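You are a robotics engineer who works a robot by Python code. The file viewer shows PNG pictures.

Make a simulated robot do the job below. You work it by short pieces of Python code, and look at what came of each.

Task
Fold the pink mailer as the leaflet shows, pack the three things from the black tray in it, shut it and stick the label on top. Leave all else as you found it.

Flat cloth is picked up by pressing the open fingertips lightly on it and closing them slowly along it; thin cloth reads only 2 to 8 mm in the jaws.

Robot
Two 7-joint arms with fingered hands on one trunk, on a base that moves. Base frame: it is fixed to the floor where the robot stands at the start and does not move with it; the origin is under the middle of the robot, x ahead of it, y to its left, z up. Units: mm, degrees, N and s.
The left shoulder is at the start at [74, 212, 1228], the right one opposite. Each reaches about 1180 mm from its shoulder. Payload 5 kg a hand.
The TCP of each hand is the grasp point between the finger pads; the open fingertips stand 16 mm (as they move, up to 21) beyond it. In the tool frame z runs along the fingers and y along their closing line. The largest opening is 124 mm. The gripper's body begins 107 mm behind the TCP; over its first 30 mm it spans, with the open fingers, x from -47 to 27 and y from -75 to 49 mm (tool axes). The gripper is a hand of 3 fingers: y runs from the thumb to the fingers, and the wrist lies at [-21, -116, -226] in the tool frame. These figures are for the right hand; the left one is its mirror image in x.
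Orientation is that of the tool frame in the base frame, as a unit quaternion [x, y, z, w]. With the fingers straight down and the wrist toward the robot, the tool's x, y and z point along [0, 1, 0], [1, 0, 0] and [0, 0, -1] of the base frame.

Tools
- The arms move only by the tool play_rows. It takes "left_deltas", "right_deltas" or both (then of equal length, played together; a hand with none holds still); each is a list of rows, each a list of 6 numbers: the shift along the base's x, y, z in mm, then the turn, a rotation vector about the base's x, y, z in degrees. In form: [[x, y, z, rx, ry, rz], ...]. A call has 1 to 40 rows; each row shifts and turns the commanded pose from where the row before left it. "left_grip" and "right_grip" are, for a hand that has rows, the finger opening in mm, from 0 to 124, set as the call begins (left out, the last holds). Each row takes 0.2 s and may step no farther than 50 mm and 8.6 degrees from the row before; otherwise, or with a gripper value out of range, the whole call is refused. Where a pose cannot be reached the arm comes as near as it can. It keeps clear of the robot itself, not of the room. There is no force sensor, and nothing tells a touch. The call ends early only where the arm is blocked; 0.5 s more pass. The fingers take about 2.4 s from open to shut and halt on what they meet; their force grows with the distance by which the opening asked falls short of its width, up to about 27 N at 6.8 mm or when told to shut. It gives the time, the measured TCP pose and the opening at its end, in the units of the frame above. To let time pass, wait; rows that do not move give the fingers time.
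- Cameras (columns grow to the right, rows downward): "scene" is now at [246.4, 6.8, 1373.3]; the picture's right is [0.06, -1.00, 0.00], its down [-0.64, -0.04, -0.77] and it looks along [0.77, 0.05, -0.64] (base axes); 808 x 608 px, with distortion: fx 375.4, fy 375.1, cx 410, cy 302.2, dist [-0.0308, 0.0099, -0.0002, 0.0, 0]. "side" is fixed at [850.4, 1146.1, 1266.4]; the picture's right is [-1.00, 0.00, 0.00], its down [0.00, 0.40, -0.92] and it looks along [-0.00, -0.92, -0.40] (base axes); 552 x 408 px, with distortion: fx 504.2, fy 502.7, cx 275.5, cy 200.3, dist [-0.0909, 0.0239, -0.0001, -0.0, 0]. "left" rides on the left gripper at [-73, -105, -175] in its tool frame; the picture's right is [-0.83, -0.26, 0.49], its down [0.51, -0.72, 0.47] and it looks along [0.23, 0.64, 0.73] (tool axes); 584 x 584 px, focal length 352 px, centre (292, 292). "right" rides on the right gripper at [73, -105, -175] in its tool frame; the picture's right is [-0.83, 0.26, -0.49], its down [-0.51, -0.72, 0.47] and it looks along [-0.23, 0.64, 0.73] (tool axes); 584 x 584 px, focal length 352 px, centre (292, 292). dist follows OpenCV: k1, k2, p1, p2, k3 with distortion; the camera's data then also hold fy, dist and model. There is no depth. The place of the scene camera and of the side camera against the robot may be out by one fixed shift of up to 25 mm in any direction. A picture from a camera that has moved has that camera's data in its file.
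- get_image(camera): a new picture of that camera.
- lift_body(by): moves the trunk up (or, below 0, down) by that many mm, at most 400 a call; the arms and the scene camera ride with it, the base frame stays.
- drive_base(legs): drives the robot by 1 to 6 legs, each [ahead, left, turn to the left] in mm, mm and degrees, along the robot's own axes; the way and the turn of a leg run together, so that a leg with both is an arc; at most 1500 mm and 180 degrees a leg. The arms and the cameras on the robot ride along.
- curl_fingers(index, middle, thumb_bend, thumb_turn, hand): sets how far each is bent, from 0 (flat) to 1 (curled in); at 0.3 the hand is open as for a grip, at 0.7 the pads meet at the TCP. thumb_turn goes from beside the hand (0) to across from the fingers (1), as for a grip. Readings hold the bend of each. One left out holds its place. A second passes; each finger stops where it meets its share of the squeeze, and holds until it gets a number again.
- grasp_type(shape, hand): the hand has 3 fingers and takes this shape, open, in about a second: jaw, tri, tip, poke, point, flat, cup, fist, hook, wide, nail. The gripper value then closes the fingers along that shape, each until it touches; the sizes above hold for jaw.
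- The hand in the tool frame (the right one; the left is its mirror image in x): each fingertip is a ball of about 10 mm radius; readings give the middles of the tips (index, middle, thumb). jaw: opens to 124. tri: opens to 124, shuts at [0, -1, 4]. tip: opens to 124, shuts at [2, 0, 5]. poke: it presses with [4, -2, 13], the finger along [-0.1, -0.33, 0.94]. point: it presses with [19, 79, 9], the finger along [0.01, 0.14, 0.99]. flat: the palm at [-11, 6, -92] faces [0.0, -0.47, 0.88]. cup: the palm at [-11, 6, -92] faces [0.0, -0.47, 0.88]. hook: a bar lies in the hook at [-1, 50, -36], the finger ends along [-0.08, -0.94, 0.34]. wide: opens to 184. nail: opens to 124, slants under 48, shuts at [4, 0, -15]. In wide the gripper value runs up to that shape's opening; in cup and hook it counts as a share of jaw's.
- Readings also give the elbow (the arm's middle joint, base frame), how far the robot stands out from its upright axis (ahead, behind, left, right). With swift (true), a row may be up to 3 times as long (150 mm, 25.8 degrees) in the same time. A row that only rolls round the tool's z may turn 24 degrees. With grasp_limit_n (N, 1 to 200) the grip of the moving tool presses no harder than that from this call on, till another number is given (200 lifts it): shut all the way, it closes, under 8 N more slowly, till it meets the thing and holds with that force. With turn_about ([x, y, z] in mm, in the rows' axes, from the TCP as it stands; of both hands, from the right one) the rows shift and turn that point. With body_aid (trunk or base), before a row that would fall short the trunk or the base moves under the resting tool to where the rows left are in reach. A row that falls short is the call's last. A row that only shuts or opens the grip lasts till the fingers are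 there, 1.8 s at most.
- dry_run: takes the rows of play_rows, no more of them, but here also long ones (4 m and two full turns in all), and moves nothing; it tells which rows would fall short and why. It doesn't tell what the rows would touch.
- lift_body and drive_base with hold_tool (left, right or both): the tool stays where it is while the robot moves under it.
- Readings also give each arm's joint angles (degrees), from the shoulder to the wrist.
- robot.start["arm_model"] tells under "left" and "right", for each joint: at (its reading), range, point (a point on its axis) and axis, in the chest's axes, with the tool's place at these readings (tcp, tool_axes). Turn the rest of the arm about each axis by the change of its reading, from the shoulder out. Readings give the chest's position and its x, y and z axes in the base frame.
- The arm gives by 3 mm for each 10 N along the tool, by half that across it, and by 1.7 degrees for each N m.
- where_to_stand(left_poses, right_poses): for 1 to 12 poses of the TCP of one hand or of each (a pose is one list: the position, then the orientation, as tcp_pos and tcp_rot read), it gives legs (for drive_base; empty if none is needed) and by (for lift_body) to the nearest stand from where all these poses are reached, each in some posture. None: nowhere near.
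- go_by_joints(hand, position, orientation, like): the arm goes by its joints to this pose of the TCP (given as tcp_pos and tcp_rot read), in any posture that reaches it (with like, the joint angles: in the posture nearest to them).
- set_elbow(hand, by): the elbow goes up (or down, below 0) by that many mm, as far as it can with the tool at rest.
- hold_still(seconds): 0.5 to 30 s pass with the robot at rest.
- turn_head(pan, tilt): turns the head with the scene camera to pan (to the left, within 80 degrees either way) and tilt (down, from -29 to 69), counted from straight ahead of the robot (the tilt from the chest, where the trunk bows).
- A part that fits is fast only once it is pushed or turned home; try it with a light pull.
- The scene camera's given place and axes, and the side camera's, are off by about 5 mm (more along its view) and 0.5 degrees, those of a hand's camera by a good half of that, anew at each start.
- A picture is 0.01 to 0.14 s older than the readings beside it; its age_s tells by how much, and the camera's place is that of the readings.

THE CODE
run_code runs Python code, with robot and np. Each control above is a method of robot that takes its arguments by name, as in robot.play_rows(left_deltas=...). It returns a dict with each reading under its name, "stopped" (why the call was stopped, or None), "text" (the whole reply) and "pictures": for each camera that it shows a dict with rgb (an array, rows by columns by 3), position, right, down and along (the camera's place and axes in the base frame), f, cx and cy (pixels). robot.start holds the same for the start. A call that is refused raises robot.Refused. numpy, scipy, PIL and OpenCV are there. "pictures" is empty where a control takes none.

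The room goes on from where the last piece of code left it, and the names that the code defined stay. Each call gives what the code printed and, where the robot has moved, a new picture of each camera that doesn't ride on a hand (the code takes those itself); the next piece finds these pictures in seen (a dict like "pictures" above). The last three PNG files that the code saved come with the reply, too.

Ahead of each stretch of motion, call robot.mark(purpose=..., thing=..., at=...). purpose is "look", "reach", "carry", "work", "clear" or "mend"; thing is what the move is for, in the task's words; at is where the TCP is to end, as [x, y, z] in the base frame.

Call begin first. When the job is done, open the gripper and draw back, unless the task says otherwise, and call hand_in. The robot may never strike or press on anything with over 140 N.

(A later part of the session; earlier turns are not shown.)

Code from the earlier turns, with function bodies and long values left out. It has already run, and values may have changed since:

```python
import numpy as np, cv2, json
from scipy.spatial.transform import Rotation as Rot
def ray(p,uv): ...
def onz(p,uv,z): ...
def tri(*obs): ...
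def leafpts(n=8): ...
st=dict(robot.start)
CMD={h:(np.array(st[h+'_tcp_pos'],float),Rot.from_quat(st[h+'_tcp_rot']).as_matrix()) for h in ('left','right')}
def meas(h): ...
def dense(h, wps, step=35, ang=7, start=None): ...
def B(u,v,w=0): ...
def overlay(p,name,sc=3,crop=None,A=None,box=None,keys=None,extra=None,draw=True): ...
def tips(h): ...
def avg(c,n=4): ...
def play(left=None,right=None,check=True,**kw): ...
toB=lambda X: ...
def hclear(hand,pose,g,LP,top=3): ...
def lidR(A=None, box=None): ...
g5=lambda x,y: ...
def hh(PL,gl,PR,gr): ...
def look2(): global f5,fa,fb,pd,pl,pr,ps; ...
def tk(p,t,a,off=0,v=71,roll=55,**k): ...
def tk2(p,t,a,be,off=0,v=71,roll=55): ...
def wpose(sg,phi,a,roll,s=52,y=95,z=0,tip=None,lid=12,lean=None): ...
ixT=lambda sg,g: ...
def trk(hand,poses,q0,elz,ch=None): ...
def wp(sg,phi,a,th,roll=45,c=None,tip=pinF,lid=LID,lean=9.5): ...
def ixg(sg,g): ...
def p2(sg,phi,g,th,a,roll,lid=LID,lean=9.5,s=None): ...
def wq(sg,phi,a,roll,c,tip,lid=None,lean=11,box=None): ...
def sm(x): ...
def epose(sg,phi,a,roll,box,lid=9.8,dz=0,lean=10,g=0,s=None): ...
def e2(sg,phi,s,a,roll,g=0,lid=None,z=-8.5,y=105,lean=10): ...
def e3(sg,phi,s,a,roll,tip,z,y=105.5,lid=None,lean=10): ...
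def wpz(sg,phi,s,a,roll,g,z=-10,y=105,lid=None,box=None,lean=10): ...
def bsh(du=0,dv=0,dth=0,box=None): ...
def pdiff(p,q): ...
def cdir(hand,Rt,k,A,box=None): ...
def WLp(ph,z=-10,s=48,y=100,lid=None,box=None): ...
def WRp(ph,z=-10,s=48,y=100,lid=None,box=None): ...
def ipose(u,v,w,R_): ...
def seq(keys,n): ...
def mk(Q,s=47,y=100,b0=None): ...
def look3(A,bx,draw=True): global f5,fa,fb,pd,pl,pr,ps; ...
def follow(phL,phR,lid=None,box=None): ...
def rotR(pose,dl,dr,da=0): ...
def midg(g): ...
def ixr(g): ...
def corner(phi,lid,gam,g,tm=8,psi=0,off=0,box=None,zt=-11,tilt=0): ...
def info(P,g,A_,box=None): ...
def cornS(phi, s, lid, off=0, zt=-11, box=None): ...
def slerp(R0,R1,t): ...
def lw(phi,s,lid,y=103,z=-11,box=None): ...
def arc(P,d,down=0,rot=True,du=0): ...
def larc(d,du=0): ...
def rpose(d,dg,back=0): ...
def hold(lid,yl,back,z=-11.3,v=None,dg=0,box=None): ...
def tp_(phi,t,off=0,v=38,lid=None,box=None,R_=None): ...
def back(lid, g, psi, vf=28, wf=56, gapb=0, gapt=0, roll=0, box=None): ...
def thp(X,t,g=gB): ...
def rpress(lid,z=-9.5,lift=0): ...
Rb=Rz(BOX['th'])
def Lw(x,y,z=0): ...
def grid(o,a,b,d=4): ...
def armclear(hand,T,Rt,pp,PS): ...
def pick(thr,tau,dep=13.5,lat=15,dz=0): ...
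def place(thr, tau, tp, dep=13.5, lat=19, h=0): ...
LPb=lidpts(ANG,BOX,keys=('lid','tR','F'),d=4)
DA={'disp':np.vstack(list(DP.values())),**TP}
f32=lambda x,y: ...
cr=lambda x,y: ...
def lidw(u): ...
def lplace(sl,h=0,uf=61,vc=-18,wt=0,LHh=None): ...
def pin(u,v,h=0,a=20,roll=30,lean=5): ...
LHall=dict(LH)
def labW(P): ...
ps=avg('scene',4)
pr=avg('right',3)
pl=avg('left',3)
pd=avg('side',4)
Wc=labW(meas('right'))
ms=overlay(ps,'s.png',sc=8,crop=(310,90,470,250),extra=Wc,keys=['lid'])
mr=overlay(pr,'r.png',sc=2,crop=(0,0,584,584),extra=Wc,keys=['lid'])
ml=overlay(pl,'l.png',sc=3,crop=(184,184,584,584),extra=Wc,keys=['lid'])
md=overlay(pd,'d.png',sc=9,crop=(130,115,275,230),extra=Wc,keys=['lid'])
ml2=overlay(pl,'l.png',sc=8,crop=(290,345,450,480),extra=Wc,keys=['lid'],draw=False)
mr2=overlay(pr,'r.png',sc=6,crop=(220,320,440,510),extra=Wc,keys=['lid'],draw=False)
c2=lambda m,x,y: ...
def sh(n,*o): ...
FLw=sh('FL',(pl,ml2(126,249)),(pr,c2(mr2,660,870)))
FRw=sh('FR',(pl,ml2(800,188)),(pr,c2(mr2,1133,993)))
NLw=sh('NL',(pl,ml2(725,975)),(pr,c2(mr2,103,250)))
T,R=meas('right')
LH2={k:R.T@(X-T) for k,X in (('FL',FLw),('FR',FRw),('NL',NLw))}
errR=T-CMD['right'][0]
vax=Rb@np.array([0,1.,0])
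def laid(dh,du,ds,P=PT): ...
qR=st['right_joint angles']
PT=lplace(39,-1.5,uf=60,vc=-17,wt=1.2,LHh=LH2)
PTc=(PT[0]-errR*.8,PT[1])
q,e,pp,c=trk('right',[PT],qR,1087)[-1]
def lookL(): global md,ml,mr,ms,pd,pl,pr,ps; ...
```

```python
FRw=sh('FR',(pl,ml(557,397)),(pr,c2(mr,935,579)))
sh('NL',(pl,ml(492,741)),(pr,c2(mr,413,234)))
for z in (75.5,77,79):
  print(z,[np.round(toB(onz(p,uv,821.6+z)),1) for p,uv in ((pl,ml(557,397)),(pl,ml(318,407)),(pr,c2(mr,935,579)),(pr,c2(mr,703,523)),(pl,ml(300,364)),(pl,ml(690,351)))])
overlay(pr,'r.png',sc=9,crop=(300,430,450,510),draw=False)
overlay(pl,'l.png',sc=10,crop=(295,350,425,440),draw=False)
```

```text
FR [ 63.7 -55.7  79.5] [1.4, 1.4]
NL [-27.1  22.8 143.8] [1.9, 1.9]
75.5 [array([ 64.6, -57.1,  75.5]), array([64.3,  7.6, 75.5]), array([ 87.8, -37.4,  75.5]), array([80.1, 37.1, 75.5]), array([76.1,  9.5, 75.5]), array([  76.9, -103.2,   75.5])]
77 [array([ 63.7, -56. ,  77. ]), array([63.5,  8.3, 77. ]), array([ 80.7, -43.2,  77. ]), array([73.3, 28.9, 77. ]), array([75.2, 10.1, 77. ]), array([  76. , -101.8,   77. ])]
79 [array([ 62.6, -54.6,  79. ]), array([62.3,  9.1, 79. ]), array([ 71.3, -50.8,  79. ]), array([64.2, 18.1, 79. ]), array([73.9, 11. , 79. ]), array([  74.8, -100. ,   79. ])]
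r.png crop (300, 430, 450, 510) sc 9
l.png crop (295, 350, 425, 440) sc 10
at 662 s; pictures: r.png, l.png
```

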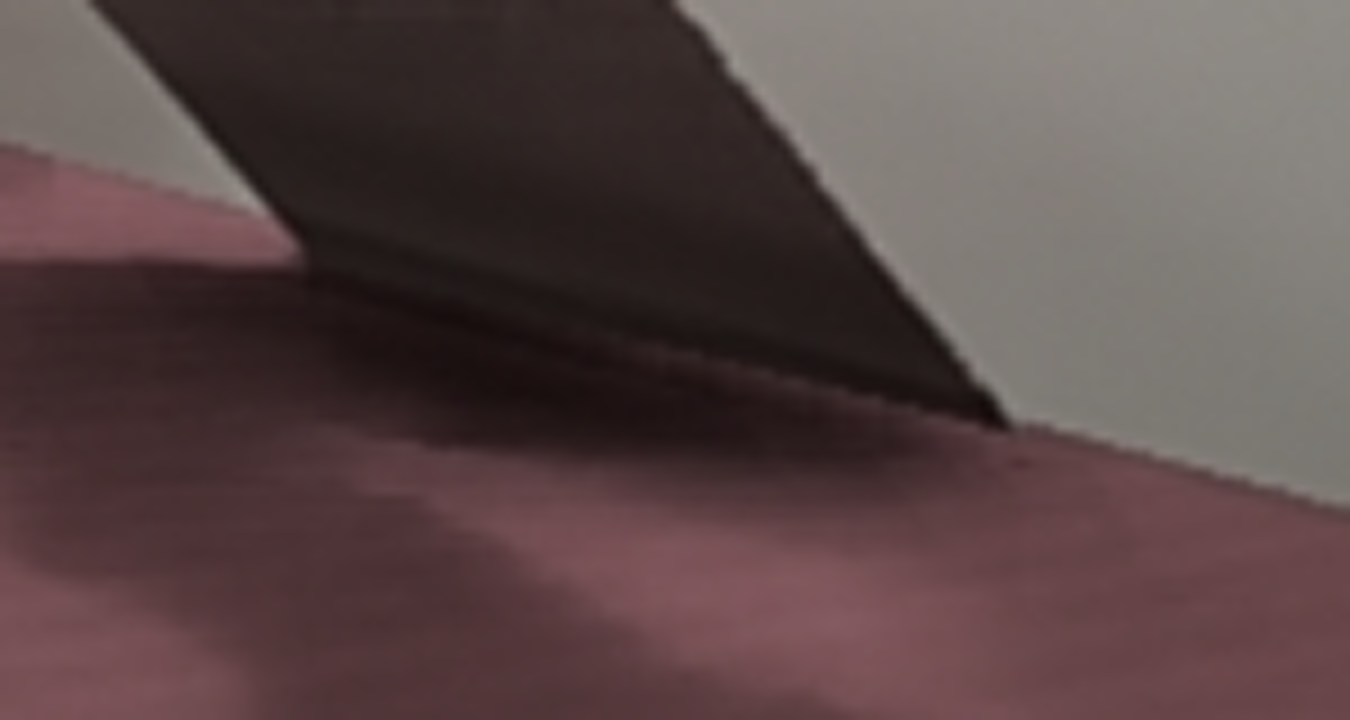

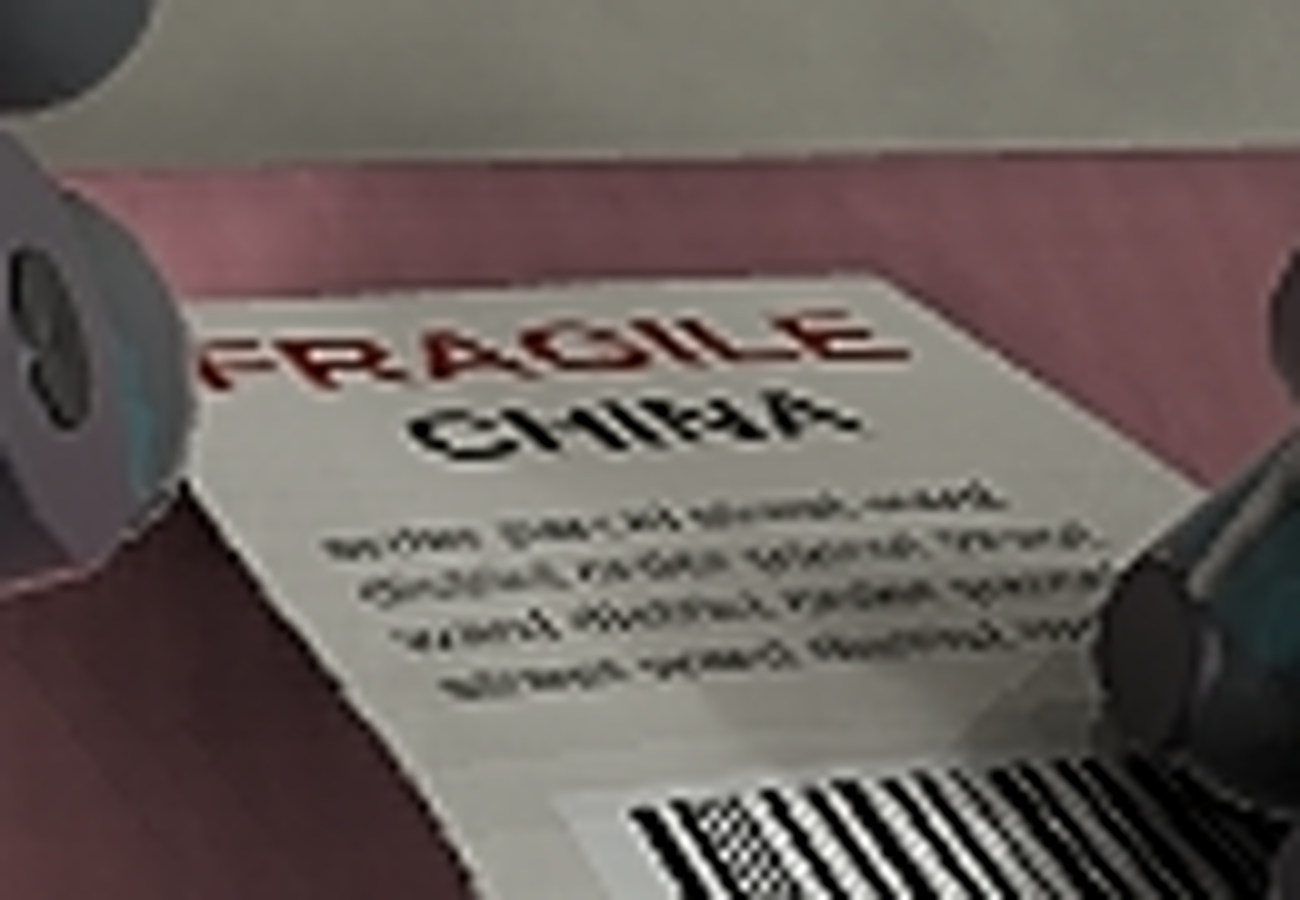

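```python
errL=meas('left')[0]-CMD['left'][0]
Pp=lambda h,u=48,v=-1:(lambda P:(P[0]-errL*.7,P[1]))(pin(u,v,h,5,45,0))
Lp=dense('left',[(Pp(38,v=22)[0],Pp(0)[1],18),(Pp(24,v=2)[0],None,12),(Pp(14)[0],None,6),(Pp(4)[0],None,4)])
P1=(CMD['right'][0]+Rb@np.array([-3.5,0,-6.5]),CMD['right'][1])
n=len(Lp); Rp=[CMD['right']]*(n-4)+[(CMD['right'][0]+(P1[0]-CMD['right'][0])*k/4,P1[1]) for k in (1,2,3,4)]
print(n,min(hh(a,5,b,0) for a,b in zip(Lp,Rp)))
q,e,pp,c=trk('right',[P1],st['right_joint angles'],1077)[-1]; print(armclear('right',P1[0],P1[1],pp,DA),hclear('right',P1,0,LPb,2))
robot.mark(purpose='reach',thing='label',at=np.round(Lp[-1][0]).tolist())
r=play(left=Lp,right=Rp)
print(np.round([toB(x) for x in tips('left')],1))
lookL()
```

```text
11 (15, 'th3', 'mid3')
Traceback (most recent call last):
  File "code457", line 8, in <module>
    q,e,pp,c=trk('right',[P1],st['right_joint angles'],1077)[-1]; print(armclear('right',P1[0],P1[1],pp,DA),hclear('right',P1,0,LPb,2))
             ~~~^^^^^^^^^^^^^^^^^^^^^^^^^^^^^^^^^^^^^^^^^^^^
  File "code362", line 9, in trk
    out.append((q,e,pp,clear(hand,T,Rt,pp)))
                       ~~~~~^^^^^^^^^^^^^^
  File "code12", line 17, in clear
    ds=[(segdist(Pn,a,b).min()-r,n) for n,a,b,r in caps(hand,T,Rt,pp)]
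         ~~~~~~~^^^^^^^^
  File "code8", line 25, in segdist
    d=b-a; t=np.clip((P-a)@d/(d@d),0,1); return np.linalg.norm(P-a-t[:,None]*d,axis=1)
                      ~^~
ValueError: setting an array element with a sequence. The requested array has an inhomogeneous shape after 3 dimensions. The detected shape was (11, 2, 3) + inhomogeneous part.
at 662 s; pictures: none, as the robot has not moved
```

```python
pathPin=Lp; Lp=leafpts(14)
print([hh(a,5,b,0)[0] for a,b in zip(pathPin,Rp)])
q,e,pp,c=trk('right',[P1],st['right_joint angles'],1077)[-1]; print(armclear('right',P1[0],P1[1],pp,DA),hclear('right',P1,0,LPb,2))
robot.mark(purpose='reach',thing='label',at=np.round(pathPin[-1][0]).tolist())
r=play(left=pathPin,right=Rp)
print(np.round([toB(x) for x in tips('left')],1))
lookL()
```

```text
Traceback (most recent call last):
  File "code459", line 2, in <module>
    pathPin=Lp; Lp=leafpts(14)
                   ~~~~~~~^^^^
  File "code8", line 23, in leafpts
    return np.array([ (LB[0]*(1-a)+LB[1]*a)*(1-b)+(LB[3]*(1-a)+LB[2]*a)*b for a in np.linspace(0,1,n) for b in np.linspace(0,1,n+4)])
                       ~~^^^
KeyError: 0
at 662 s; pictures: none, as the robot has not moved
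```

```python
LB=np.array([[560,255,822],[707,267,1086],[662,684,1086],[519,671,822.]]); Lp=leafpts(14)
hs=[hh(a,5,b,0)[0] for a,b in zip(pathPin,Rp)]; print(hs)
q,e,pp,c=trk('right',[P1],st['right_joint angles'],1077)[-1]; ac=armclear('right',P1[0],P1[1],pp,DA); print(ac,hclear('right',P1,0,LPb,2))
assert min(hs)>12 and min(v[0] for v in ac.values())>10
robot.mark(purpose='reach',thing='label',at=np.round(pathPin[-1][0]).tolist())
r=play(left=pathPin,right=Rp)
print(np.round([toB(x) for x in tips('left')],1))
lookL()
```

```text
[50, 38, 26, 21, 18, 15, 16, 16, 17, 18, 19]
{'disp': (18, 'wrist'), 'table': (28, 'wrist')} [(21.1, 'th1', 'tR'), (25.1, 'th1', 'lid')]
left tcp [1026.6   57.7  926.8] err [ 0.2 -1.2  0.1] [ 0.1  0.2 -0.1] grip 2.3 elbow [733.8, 416.7, 1265.7] q [85.4, 26.5, -109.4, 54.9, -20.2, 57.5, 136.9]
right tcp [974.2  93.3 954.9] err [-0.3 -1.4  0. ] [-0.3 -0.  -0. ] grip 0.3 elbow [618.9, -393.9, 1073.1] q [54.2, 29.3, -94.3, 96.3, -70.3, -71.2, 140.6]
[[ 53.1 -18.8 106.9]
 [ 50.7  -1.7  91.6]
 [ 28.5 -15.  103.1]]
d.png crop (125, 95, 375, 230) sc 7
r.png crop (100, 284, 560, 584) sc 3
l.png crop (224, 264, 584, 584) sc 3.5
at 664 s; pictures: scene, side, d.png, r.png, l.png
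```

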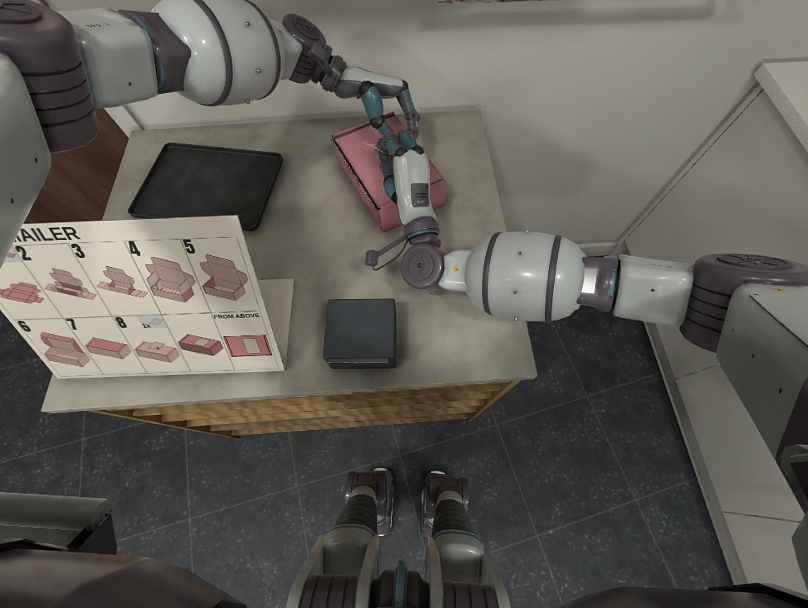

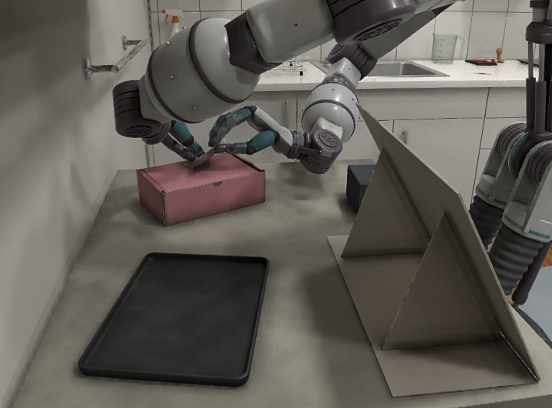

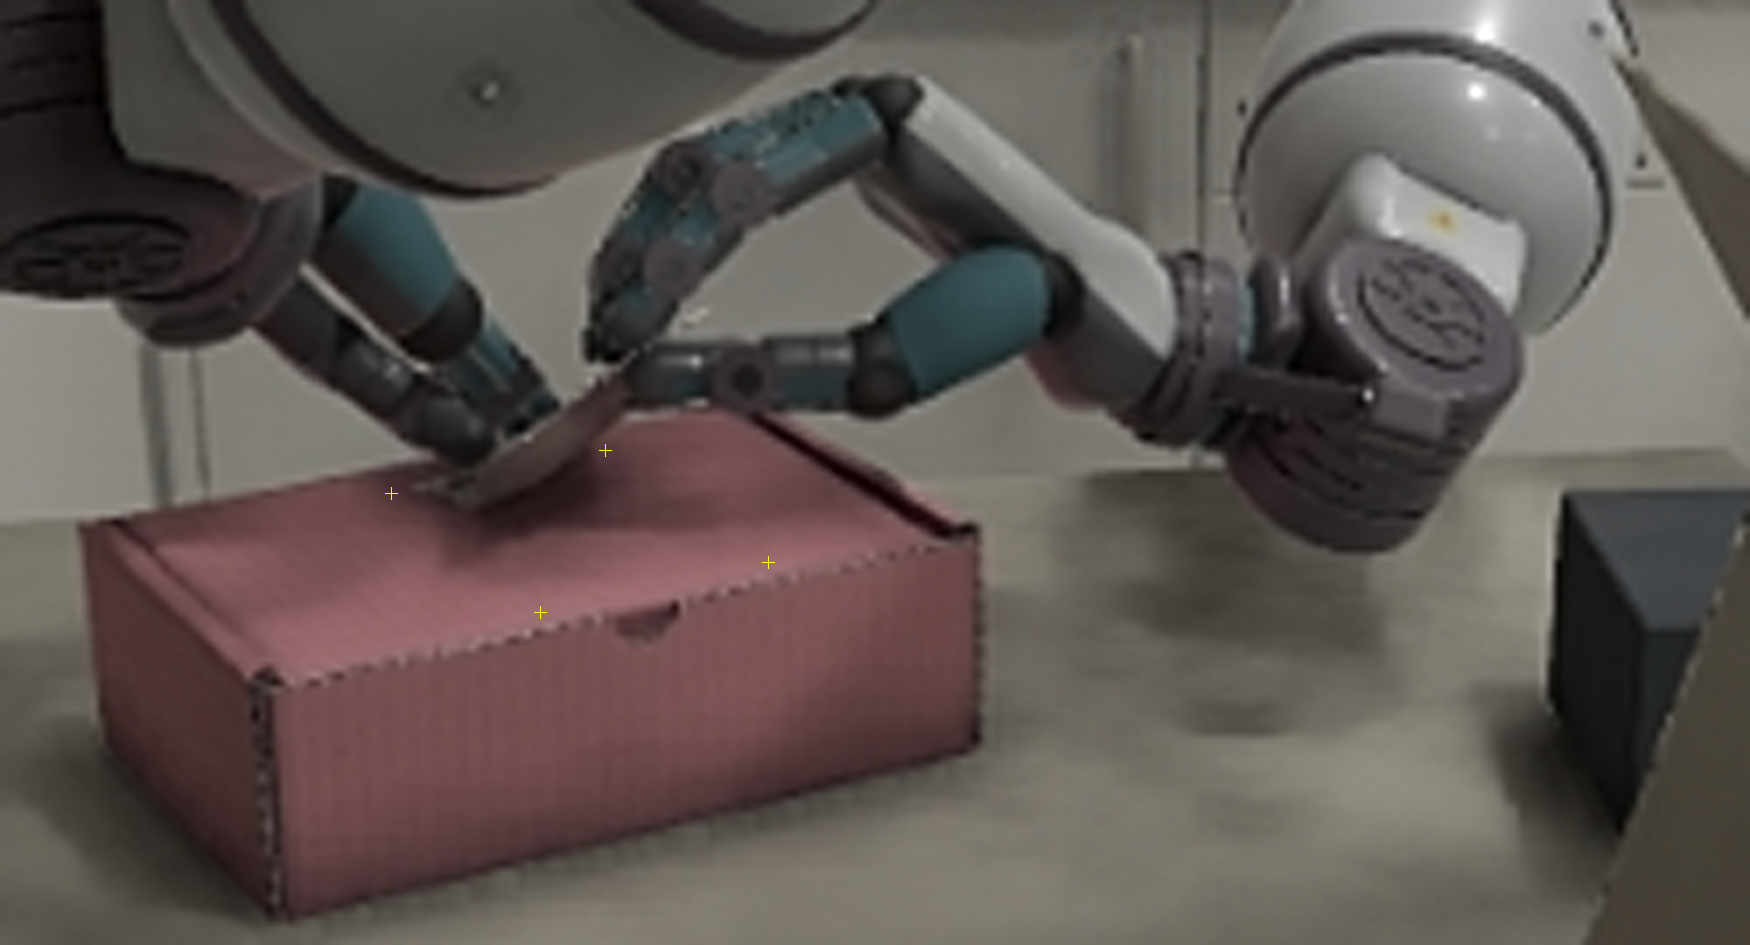

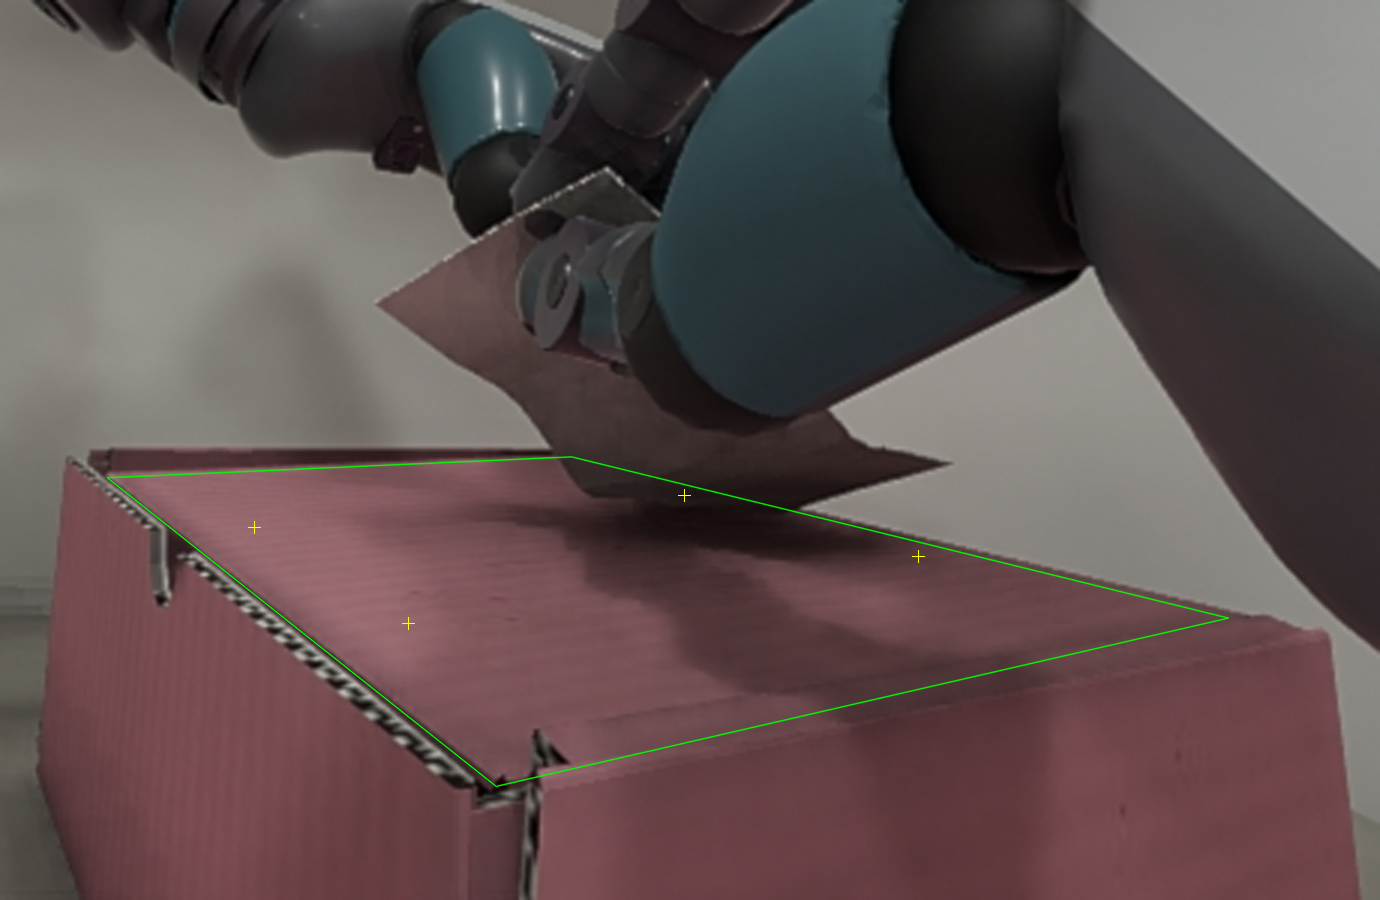

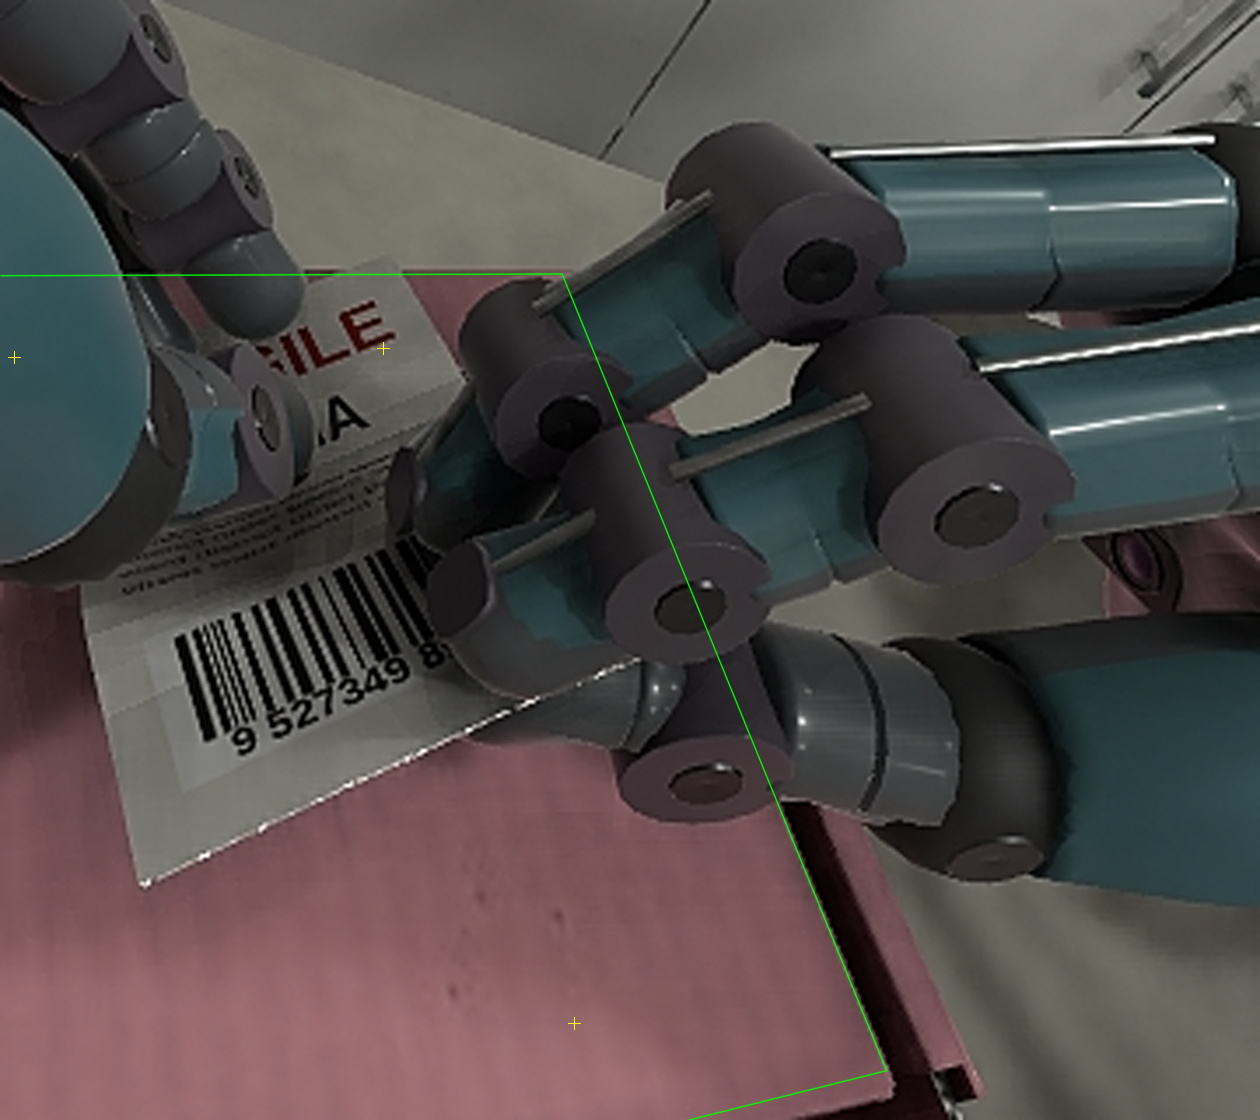

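```python
sh('FR',(pl,ml(393,256)),(pr,c2(mr,952,463)))
sh('NL',(pl,ml(145,886)),(pr,c2(mr,376,302)))
print('FL side',[np.round(toB(onz(pd,md(412,487),821.6+z)),1) for z in (76,78,80)])
print('right tips',np.round([toB(x) for x in tips('right')],1))
m1=overlay(pd,'d.png',sc=16,crop=(165,125,245,185),draw=False)
m2=overlay(pr,'r.png',sc=6,crop=(210,320,430,480),draw=False)
m3=overlay(ps,'s.png',sc=14,crop=(350,105,440,185),draw=False)
```

```text
FR [ 69.2 -54.1  95. ] [0.7, 0.7]
NL [-39.3  17.9 120.9] [0.4, 0.4]
FL side [array([59. , 14.1, 76. ]), array([53.6, 16.2, 78. ]), array([48.2, 18.3, 80. ])]
right tips [[-20.8 -28.5 142.3]
 [ -0.8 -31.7 132.8]
 [-20.6 -35.2 125.1]]
d.png crop (165, 125, 245, 185) sc 16
r.png crop (210, 320, 430, 480) sc 6
s.png crop (350, 105, 440, 185) sc 14
at 664 s; pictures: d.png, r.png, s.png
```

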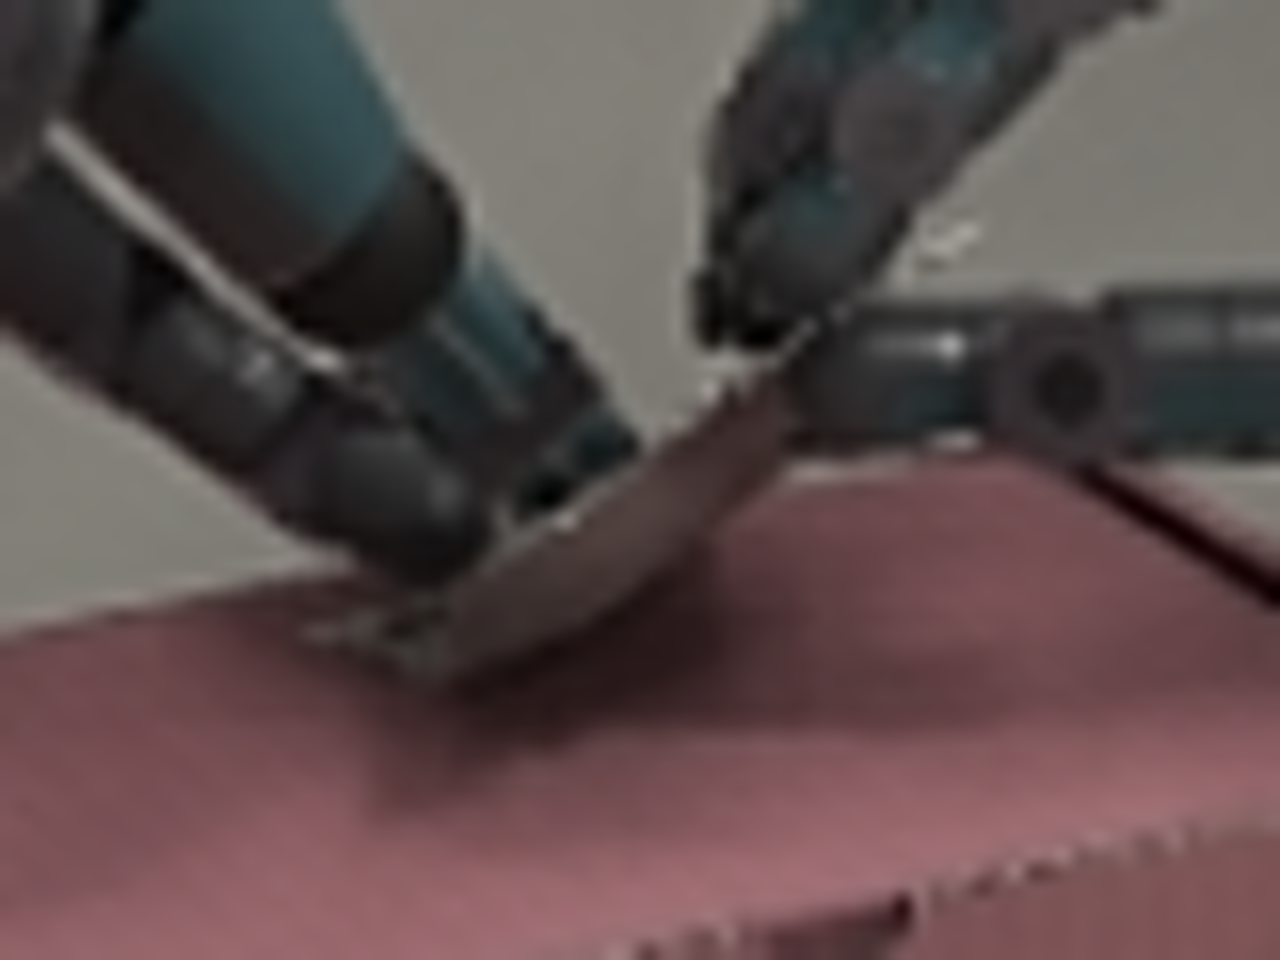

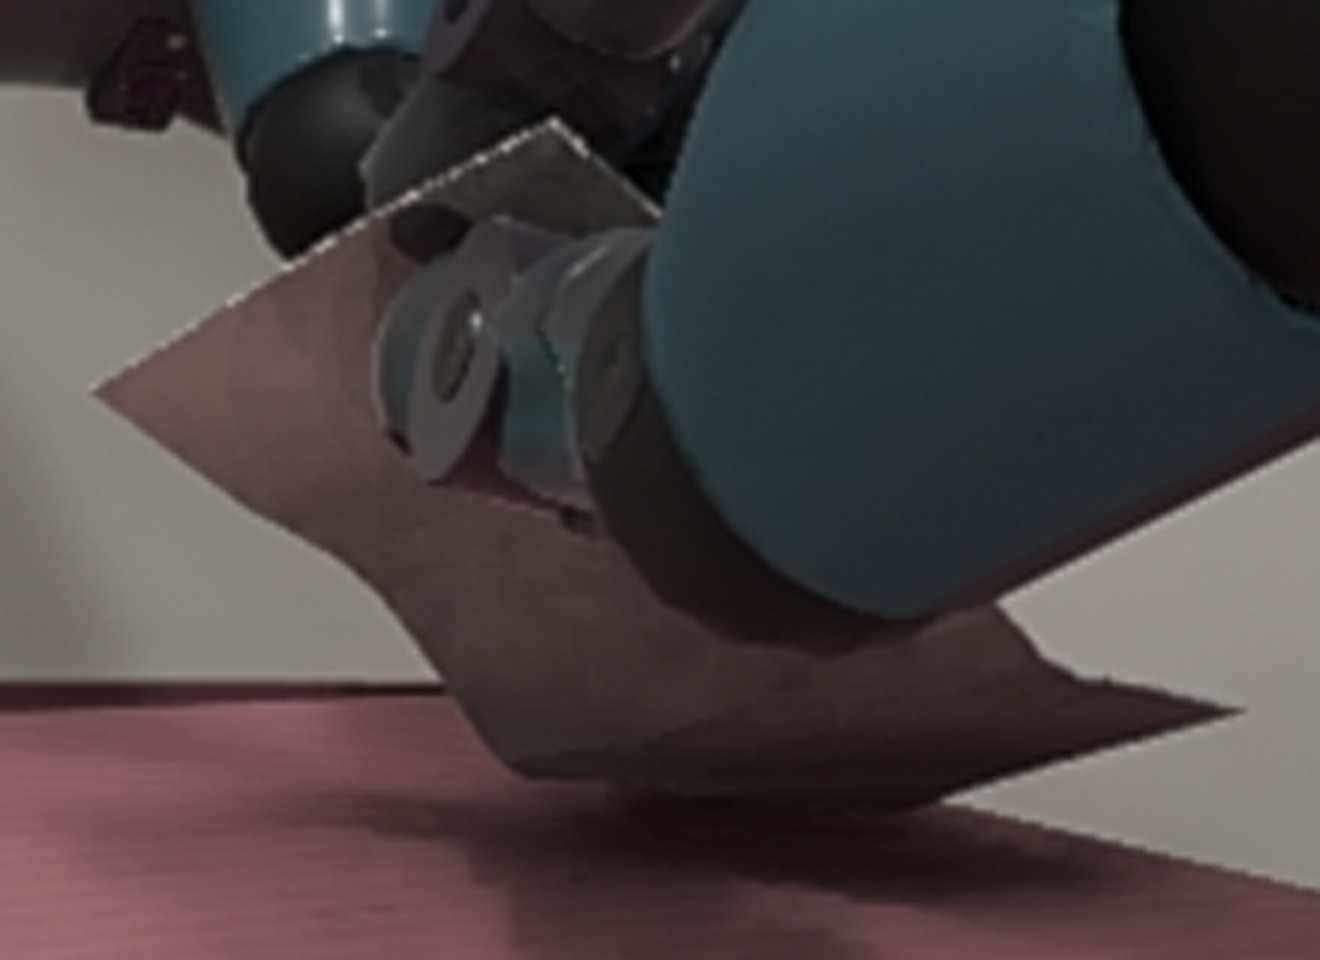

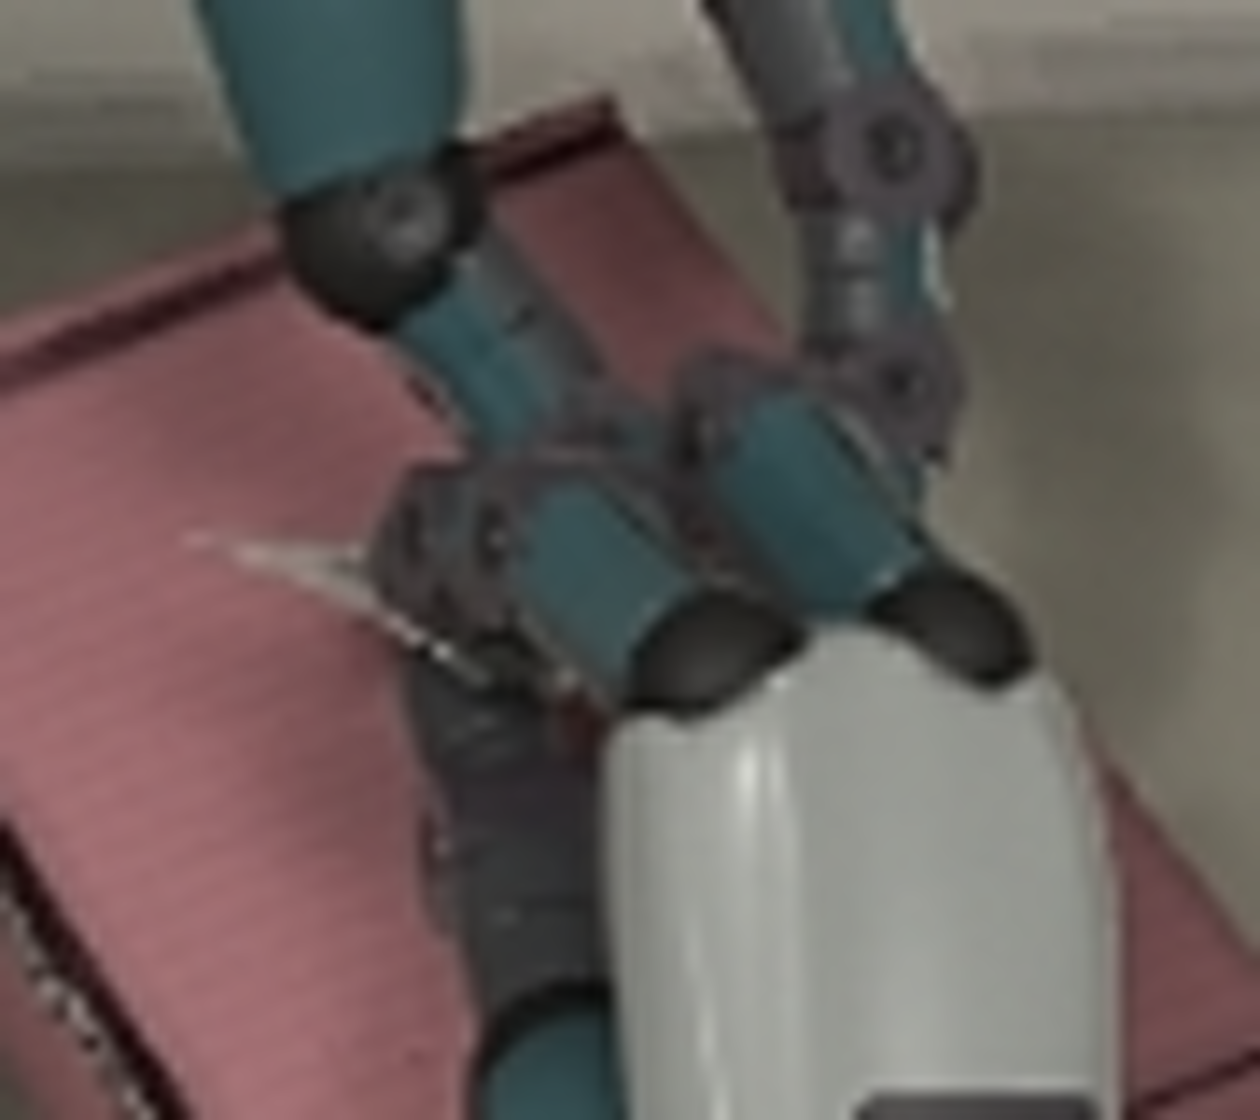

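```python
m4=overlay(pl,'l.png',sc=10,crop=(270,320,390,420),draw=False)
def pln(p,a,b):
    o,v1=ray(p,a); o,v2=ray(p,b); n=np.cross(v1,v2); return n/np.linalg.norm(n)
def ldir(A,Bb):
    d=np.cross(pln(*A),pln(*Bb)); s=np.linalg.norm(d); return Rb.T@d/s,round(float(np.degrees(np.arcsin(s))),1)
print('far',ldir((pl,ml(393,256),ml(305,285)),(pr,c2(m2,1243,710),c2(m2,925,805))))
print('right',ldir((pl,ml(393,256),ml(465,378)),(pr,c2(m2,1243,710),c2(m2,1080,680))))
sh('knee',(pd,m1(440,685)),(pr,c2(m2,525,775)))
```

```text
l.png crop (270, 320, 390, 420) sc 10
far (array([ 0.1, -0.9,  0.3]), 67.6)
right (array([ 1. ,  0.1, -0.1]), 51.4)
knee [18.8 10.2 80. ] [0.4, 0.4]
at 664 s; pictures: l.png
```

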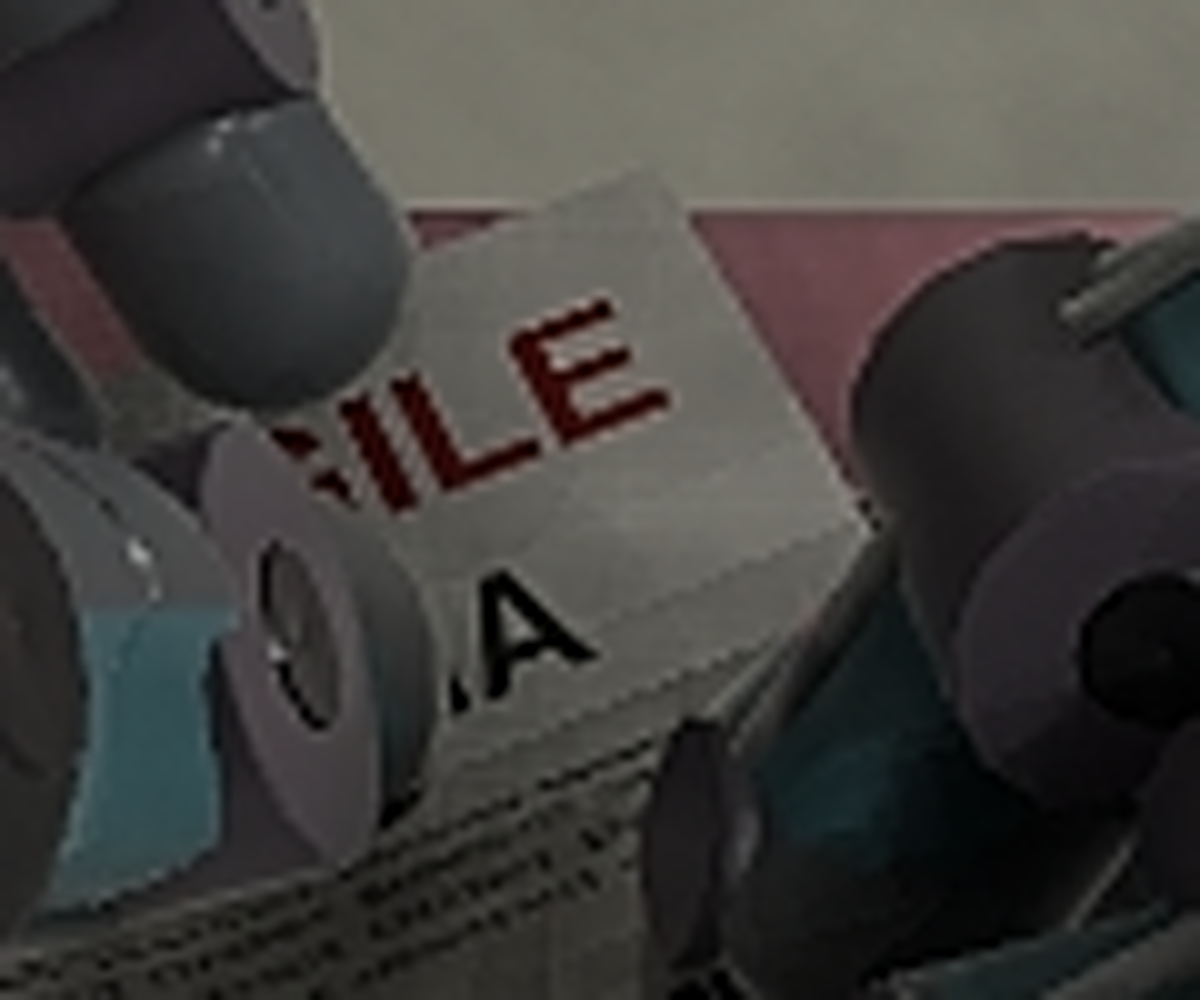

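```python
e2,a=ldir((pl,m4(645,168),m4(105,380)),(pr,c2(m2,1243,710),c2(m2,925,805)))
e1,b=ldir((pl,m4(645,168),m4(862,515)),(pr,c2(m2,1243,710),c2(m2,1080,680)))
print(e1.round(3).tolist(),e2.round(3).tolist(),e1@e2)
FR=toB(tri((pl,m4(645,168)),(pr,c2(m2,1243,710)))[0]); print(FR,'FL',FR-e2*77)
nrm=np.cross(e2,e1); nrm/=np.linalg.norm(nrm); print(nrm.round(3).tolist())
ax_=np.cross(nrm,[0,0,1]); Rf=Rot.from_rotvec(ax_/np.linalg.norm(ax_)*np.arccos(nrm[2])).as_matrix()
f1=Rf@e1; f2=Rf@e2; print(np.degrees(np.arctan2(f1[1],f1[0])),np.degrees(np.arctan2(f2[0],-f2[1])))
```

```text
[0.978, 0.179, -0.106] [0.179, -0.918, 0.355] -0.026894222890448745
[ 70.  -53.1  94.8] FL [56.2 17.5 67.5]
[0.034, 0.366, 0.93]
11.51044302986446 9.969331746104348
at 664 s; pictures: none, as the robot has not moved
```

```python
qR=st['right_joint angles']; qL=st['left_joint angles']
Tn,Rn=meas('right')
def rlow(sl,wt,u=-40,v=-31,h=28,yaw=0):
    Rt=Rot.from_rotvec([0,0,np.radians(yaw)]).as_matrix()@lplace(sl,0,wt=wt,LHh=LH2)[1]
    return (B(u,v,lidw(u)+h),Rt)
for sl in (5,12,20):
  for wt in (15,22,30):
    for yaw in (0,-8):
      P=rlow(sl,wt,yaw=yaw); q,e,pp,c=trk('right',dense('right',[P]),qR,1085)[-1]
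      print(sl,wt,yaw,np.round(q),round(float(e),1),armclear('right',P[0],P[1],pp,DA),hclear('right',P,0,LPb,3),'y',np.round(Rb.T@P[1][:,1],2).tolist())
e2t=Rn.T@(Rb@e2); print('e2 tool',e2t.round(2).tolist())
NLt=Rn.T@(B(-39.3,17.9,120.9)-Tn); print('NL tool',NLt, 'near edge',((LHall['NR']-NLt)/np.linalg.norm(LHall['NR']-NLt)).round(2).tolist(),np.linalg.norm(LHall['NR']-NLt))
```

```text
5 15 0 [ 56.  31. -95.  98. -70. -55. 108.] 0.0 {'disp': (35, 'wrist'), 'table': (42, 'wrist')} [(-2.4, 'th1', 'tR'), (0.8, 'th1', 'lid'), (6.6, 'th3', 'lid')] y [-0.17, 0.45, 0.88]
5 15 -8 [ 57.  28. -98.  98. -63. -66. 102.] 0.0 {'disp': (2, 'wrist'), 'table': (42, 'wrist')} [(-2.1, 'th1', 'tR'), (1.2, 'th1', 'lid'), (6.4, 'th1', 'F')] y [-0.1, 0.47, 0.88]
5 22 0 [ 55.  32. -91. 101. -60. -50.  99.] 0.0 {'disp': (36, 'cam'), 'table': (68, 'cam')} [(6.3, 'th1', 'tR'), (6.9, 'th3', 'lid'), (9.1, 'th1', 'lid')] y [-0.17, 0.56, 0.81]
5 22 -8 [ 56.  29. -94. 101. -55. -61.  95.] 0.0 {'disp': (20, 'wrist'), 'table': (68, 'cam')} [(6.9, 'th3', 'lid'), (7.0, 'th1', 'tR'), (9.5, 'th1', 'lid')] y [-0.09, 0.57, 0.81]
5 30 0 [ 54.  32. -86. 104. -45. -46.  85.] 0.0 {'disp': (48, 'cam'), 'table': (95, 'cam')} [(7.3, 'th3', 'lid'), (15.5, 'th1', 'tR'), (17.1, 'th2', 'lid')] y [-0.17, 0.66, 0.73]
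5 30 -8 [ 56.  30. -90. 104. -43. -58.  84.] 0.0 {'disp': (48, 'cam'), 'table': (95, 'cam')} [(7.3, 'th3', 'lid'), (16.4, 'th1', 'tR'), (17.2, 'th2', 'lid')] y [-0.07, 0.68, 0.73]
12 15 0 [ 56.  30. -95.  98. -67. -59. 113.] 0.0 {'disp': (27, 'wrist'), 'table': (43, 'wrist')} [(-1.0, 'th1', 'tR'), (1.8, 'th1', 'lid'), (6.5, 'th3', 'lid')] y [-0.05, 0.46, 0.89]
12 15 -8 [ 57.  27. -98.  98. -61. -69. 108.] 0.0 {'disp': (-5, 'wrist'), 'table': (43, 'wrist')} [(-0.8, 'th1', 'tR'), (2.1, 'th1', 'lid'), (5.9, 'th1', 'F')] y [0.02, 0.46, 0.89]
12 22 0 [ 55.  31. -91. 101. -57. -53. 103.] 0.0 {'disp': (39, 'cam'), 'table': (74, 'wrist')} [(6.7, 'th3', 'lid'), (7.3, 'th1', 'tR'), (10.1, 'th1', 'lid')] y [-0.05, 0.56, 0.83]
12 22 -8 [ 57.  28. -95. 101. -52. -65. 100.] 0.0 {'disp': (15, 'wrist'), 'table': (74, 'wrist')} [(6.8, 'th3', 'lid'), (7.9, 'th1', 'tR'), (10.4, 'th1', 'lid')] y [0.03, 0.56, 0.83]
12 30 0 [ 55.  32. -87. 104. -43. -50.  90.] 0.0 {'disp': (55, 'cam'), 'table': (105, 'cam')} [(7.2, 'th3', 'lid'), (16.4, 'th1', 'tR'), (17.4, 'th2', 'lid')] y [-0.05, 0.67, 0.74]
12 30 -8 [ 56.  29. -90. 104. -41. -62.  90.] 0.0 {'disp': (45, 'wrist'), 'table': (105, 'cam')} [(7.2, 'th3', 'lid'), (17.1, 'th1', 'tR'), (17.5, 'th2', 'lid')] y [0.05, 0.67, 0.74]
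20 15 0 [ 56.  30. -96.  98. -63. -62. 117.] 0.0 {'disp': (19, 'wrist'), 'table': (45, 'wrist')} [(1.0, 'th1', 'tR'), (3.3, 'th1', 'lid'), (6.5, 'th3', 'lid')] y [0.09, 0.46, 0.89]
20 15 -8 [ 58.  26. -99.  98. -58. -73. 113.] 0.0 {'disp': (-11, 'wrist'), 'table': (45, 'wrist')} [(1.5, 'th1', 'tR'), (3.6, 'th1', 'lid'), (5.4, 'th1', 'F')] y [0.15, 0.44, 0.89]
20 22 0 [ 56.  31. -92. 102. -54. -57. 108.] 0.0 {'disp': (35, 'wrist'), 'table': (76, 'wrist')} [(6.8, 'th3', 'lid'), (9.2, 'th1', 'tR'), (11.5, 'th1', 'lid')] y [0.09, 0.56, 0.82]
20 22 -8 [ 57.  27. -95. 102. -50. -69. 106.] 0.0 {'disp': (12, 'wrist'), 'table': (76, 'wrist')} [(6.7, 'th3', 'lid'), (9.7, 'th1', 'tR'), (11.8, 'th1', 'lid')] y [0.17, 0.54, 0.82]
20 30 0 [ 55.  31. -88. 105. -41. -54.  96.] 0.0 {'disp': (60, 'wrist'), 'table': (111, 'wrist')} [(7.2, 'th3', 'lid'), (17.9, 'th2', 'lid'), (18.1, 'th1', 'tR')] y [0.09, 0.67, 0.74]
20 30 -8 [ 56.  28. -91. 104. -39. -66.  96.] 0.0 {'disp': (44, 'wrist'), 'table': (111, 'wrist')} [(7.2, 'th3', 'lid'), (18.1, 'th2', 'lid'), (18.7, 'th1', 'tR')] y [0.18, 0.65, 0.74]
e2 tool [-0.19, 0.17, -0.97]
NL tool [25.1 -7.5 53.4] near edge [-0.21, 0.16, -0.97] 74.92673888044509
at 664 s; pictures: none, as the robot has not moved
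```

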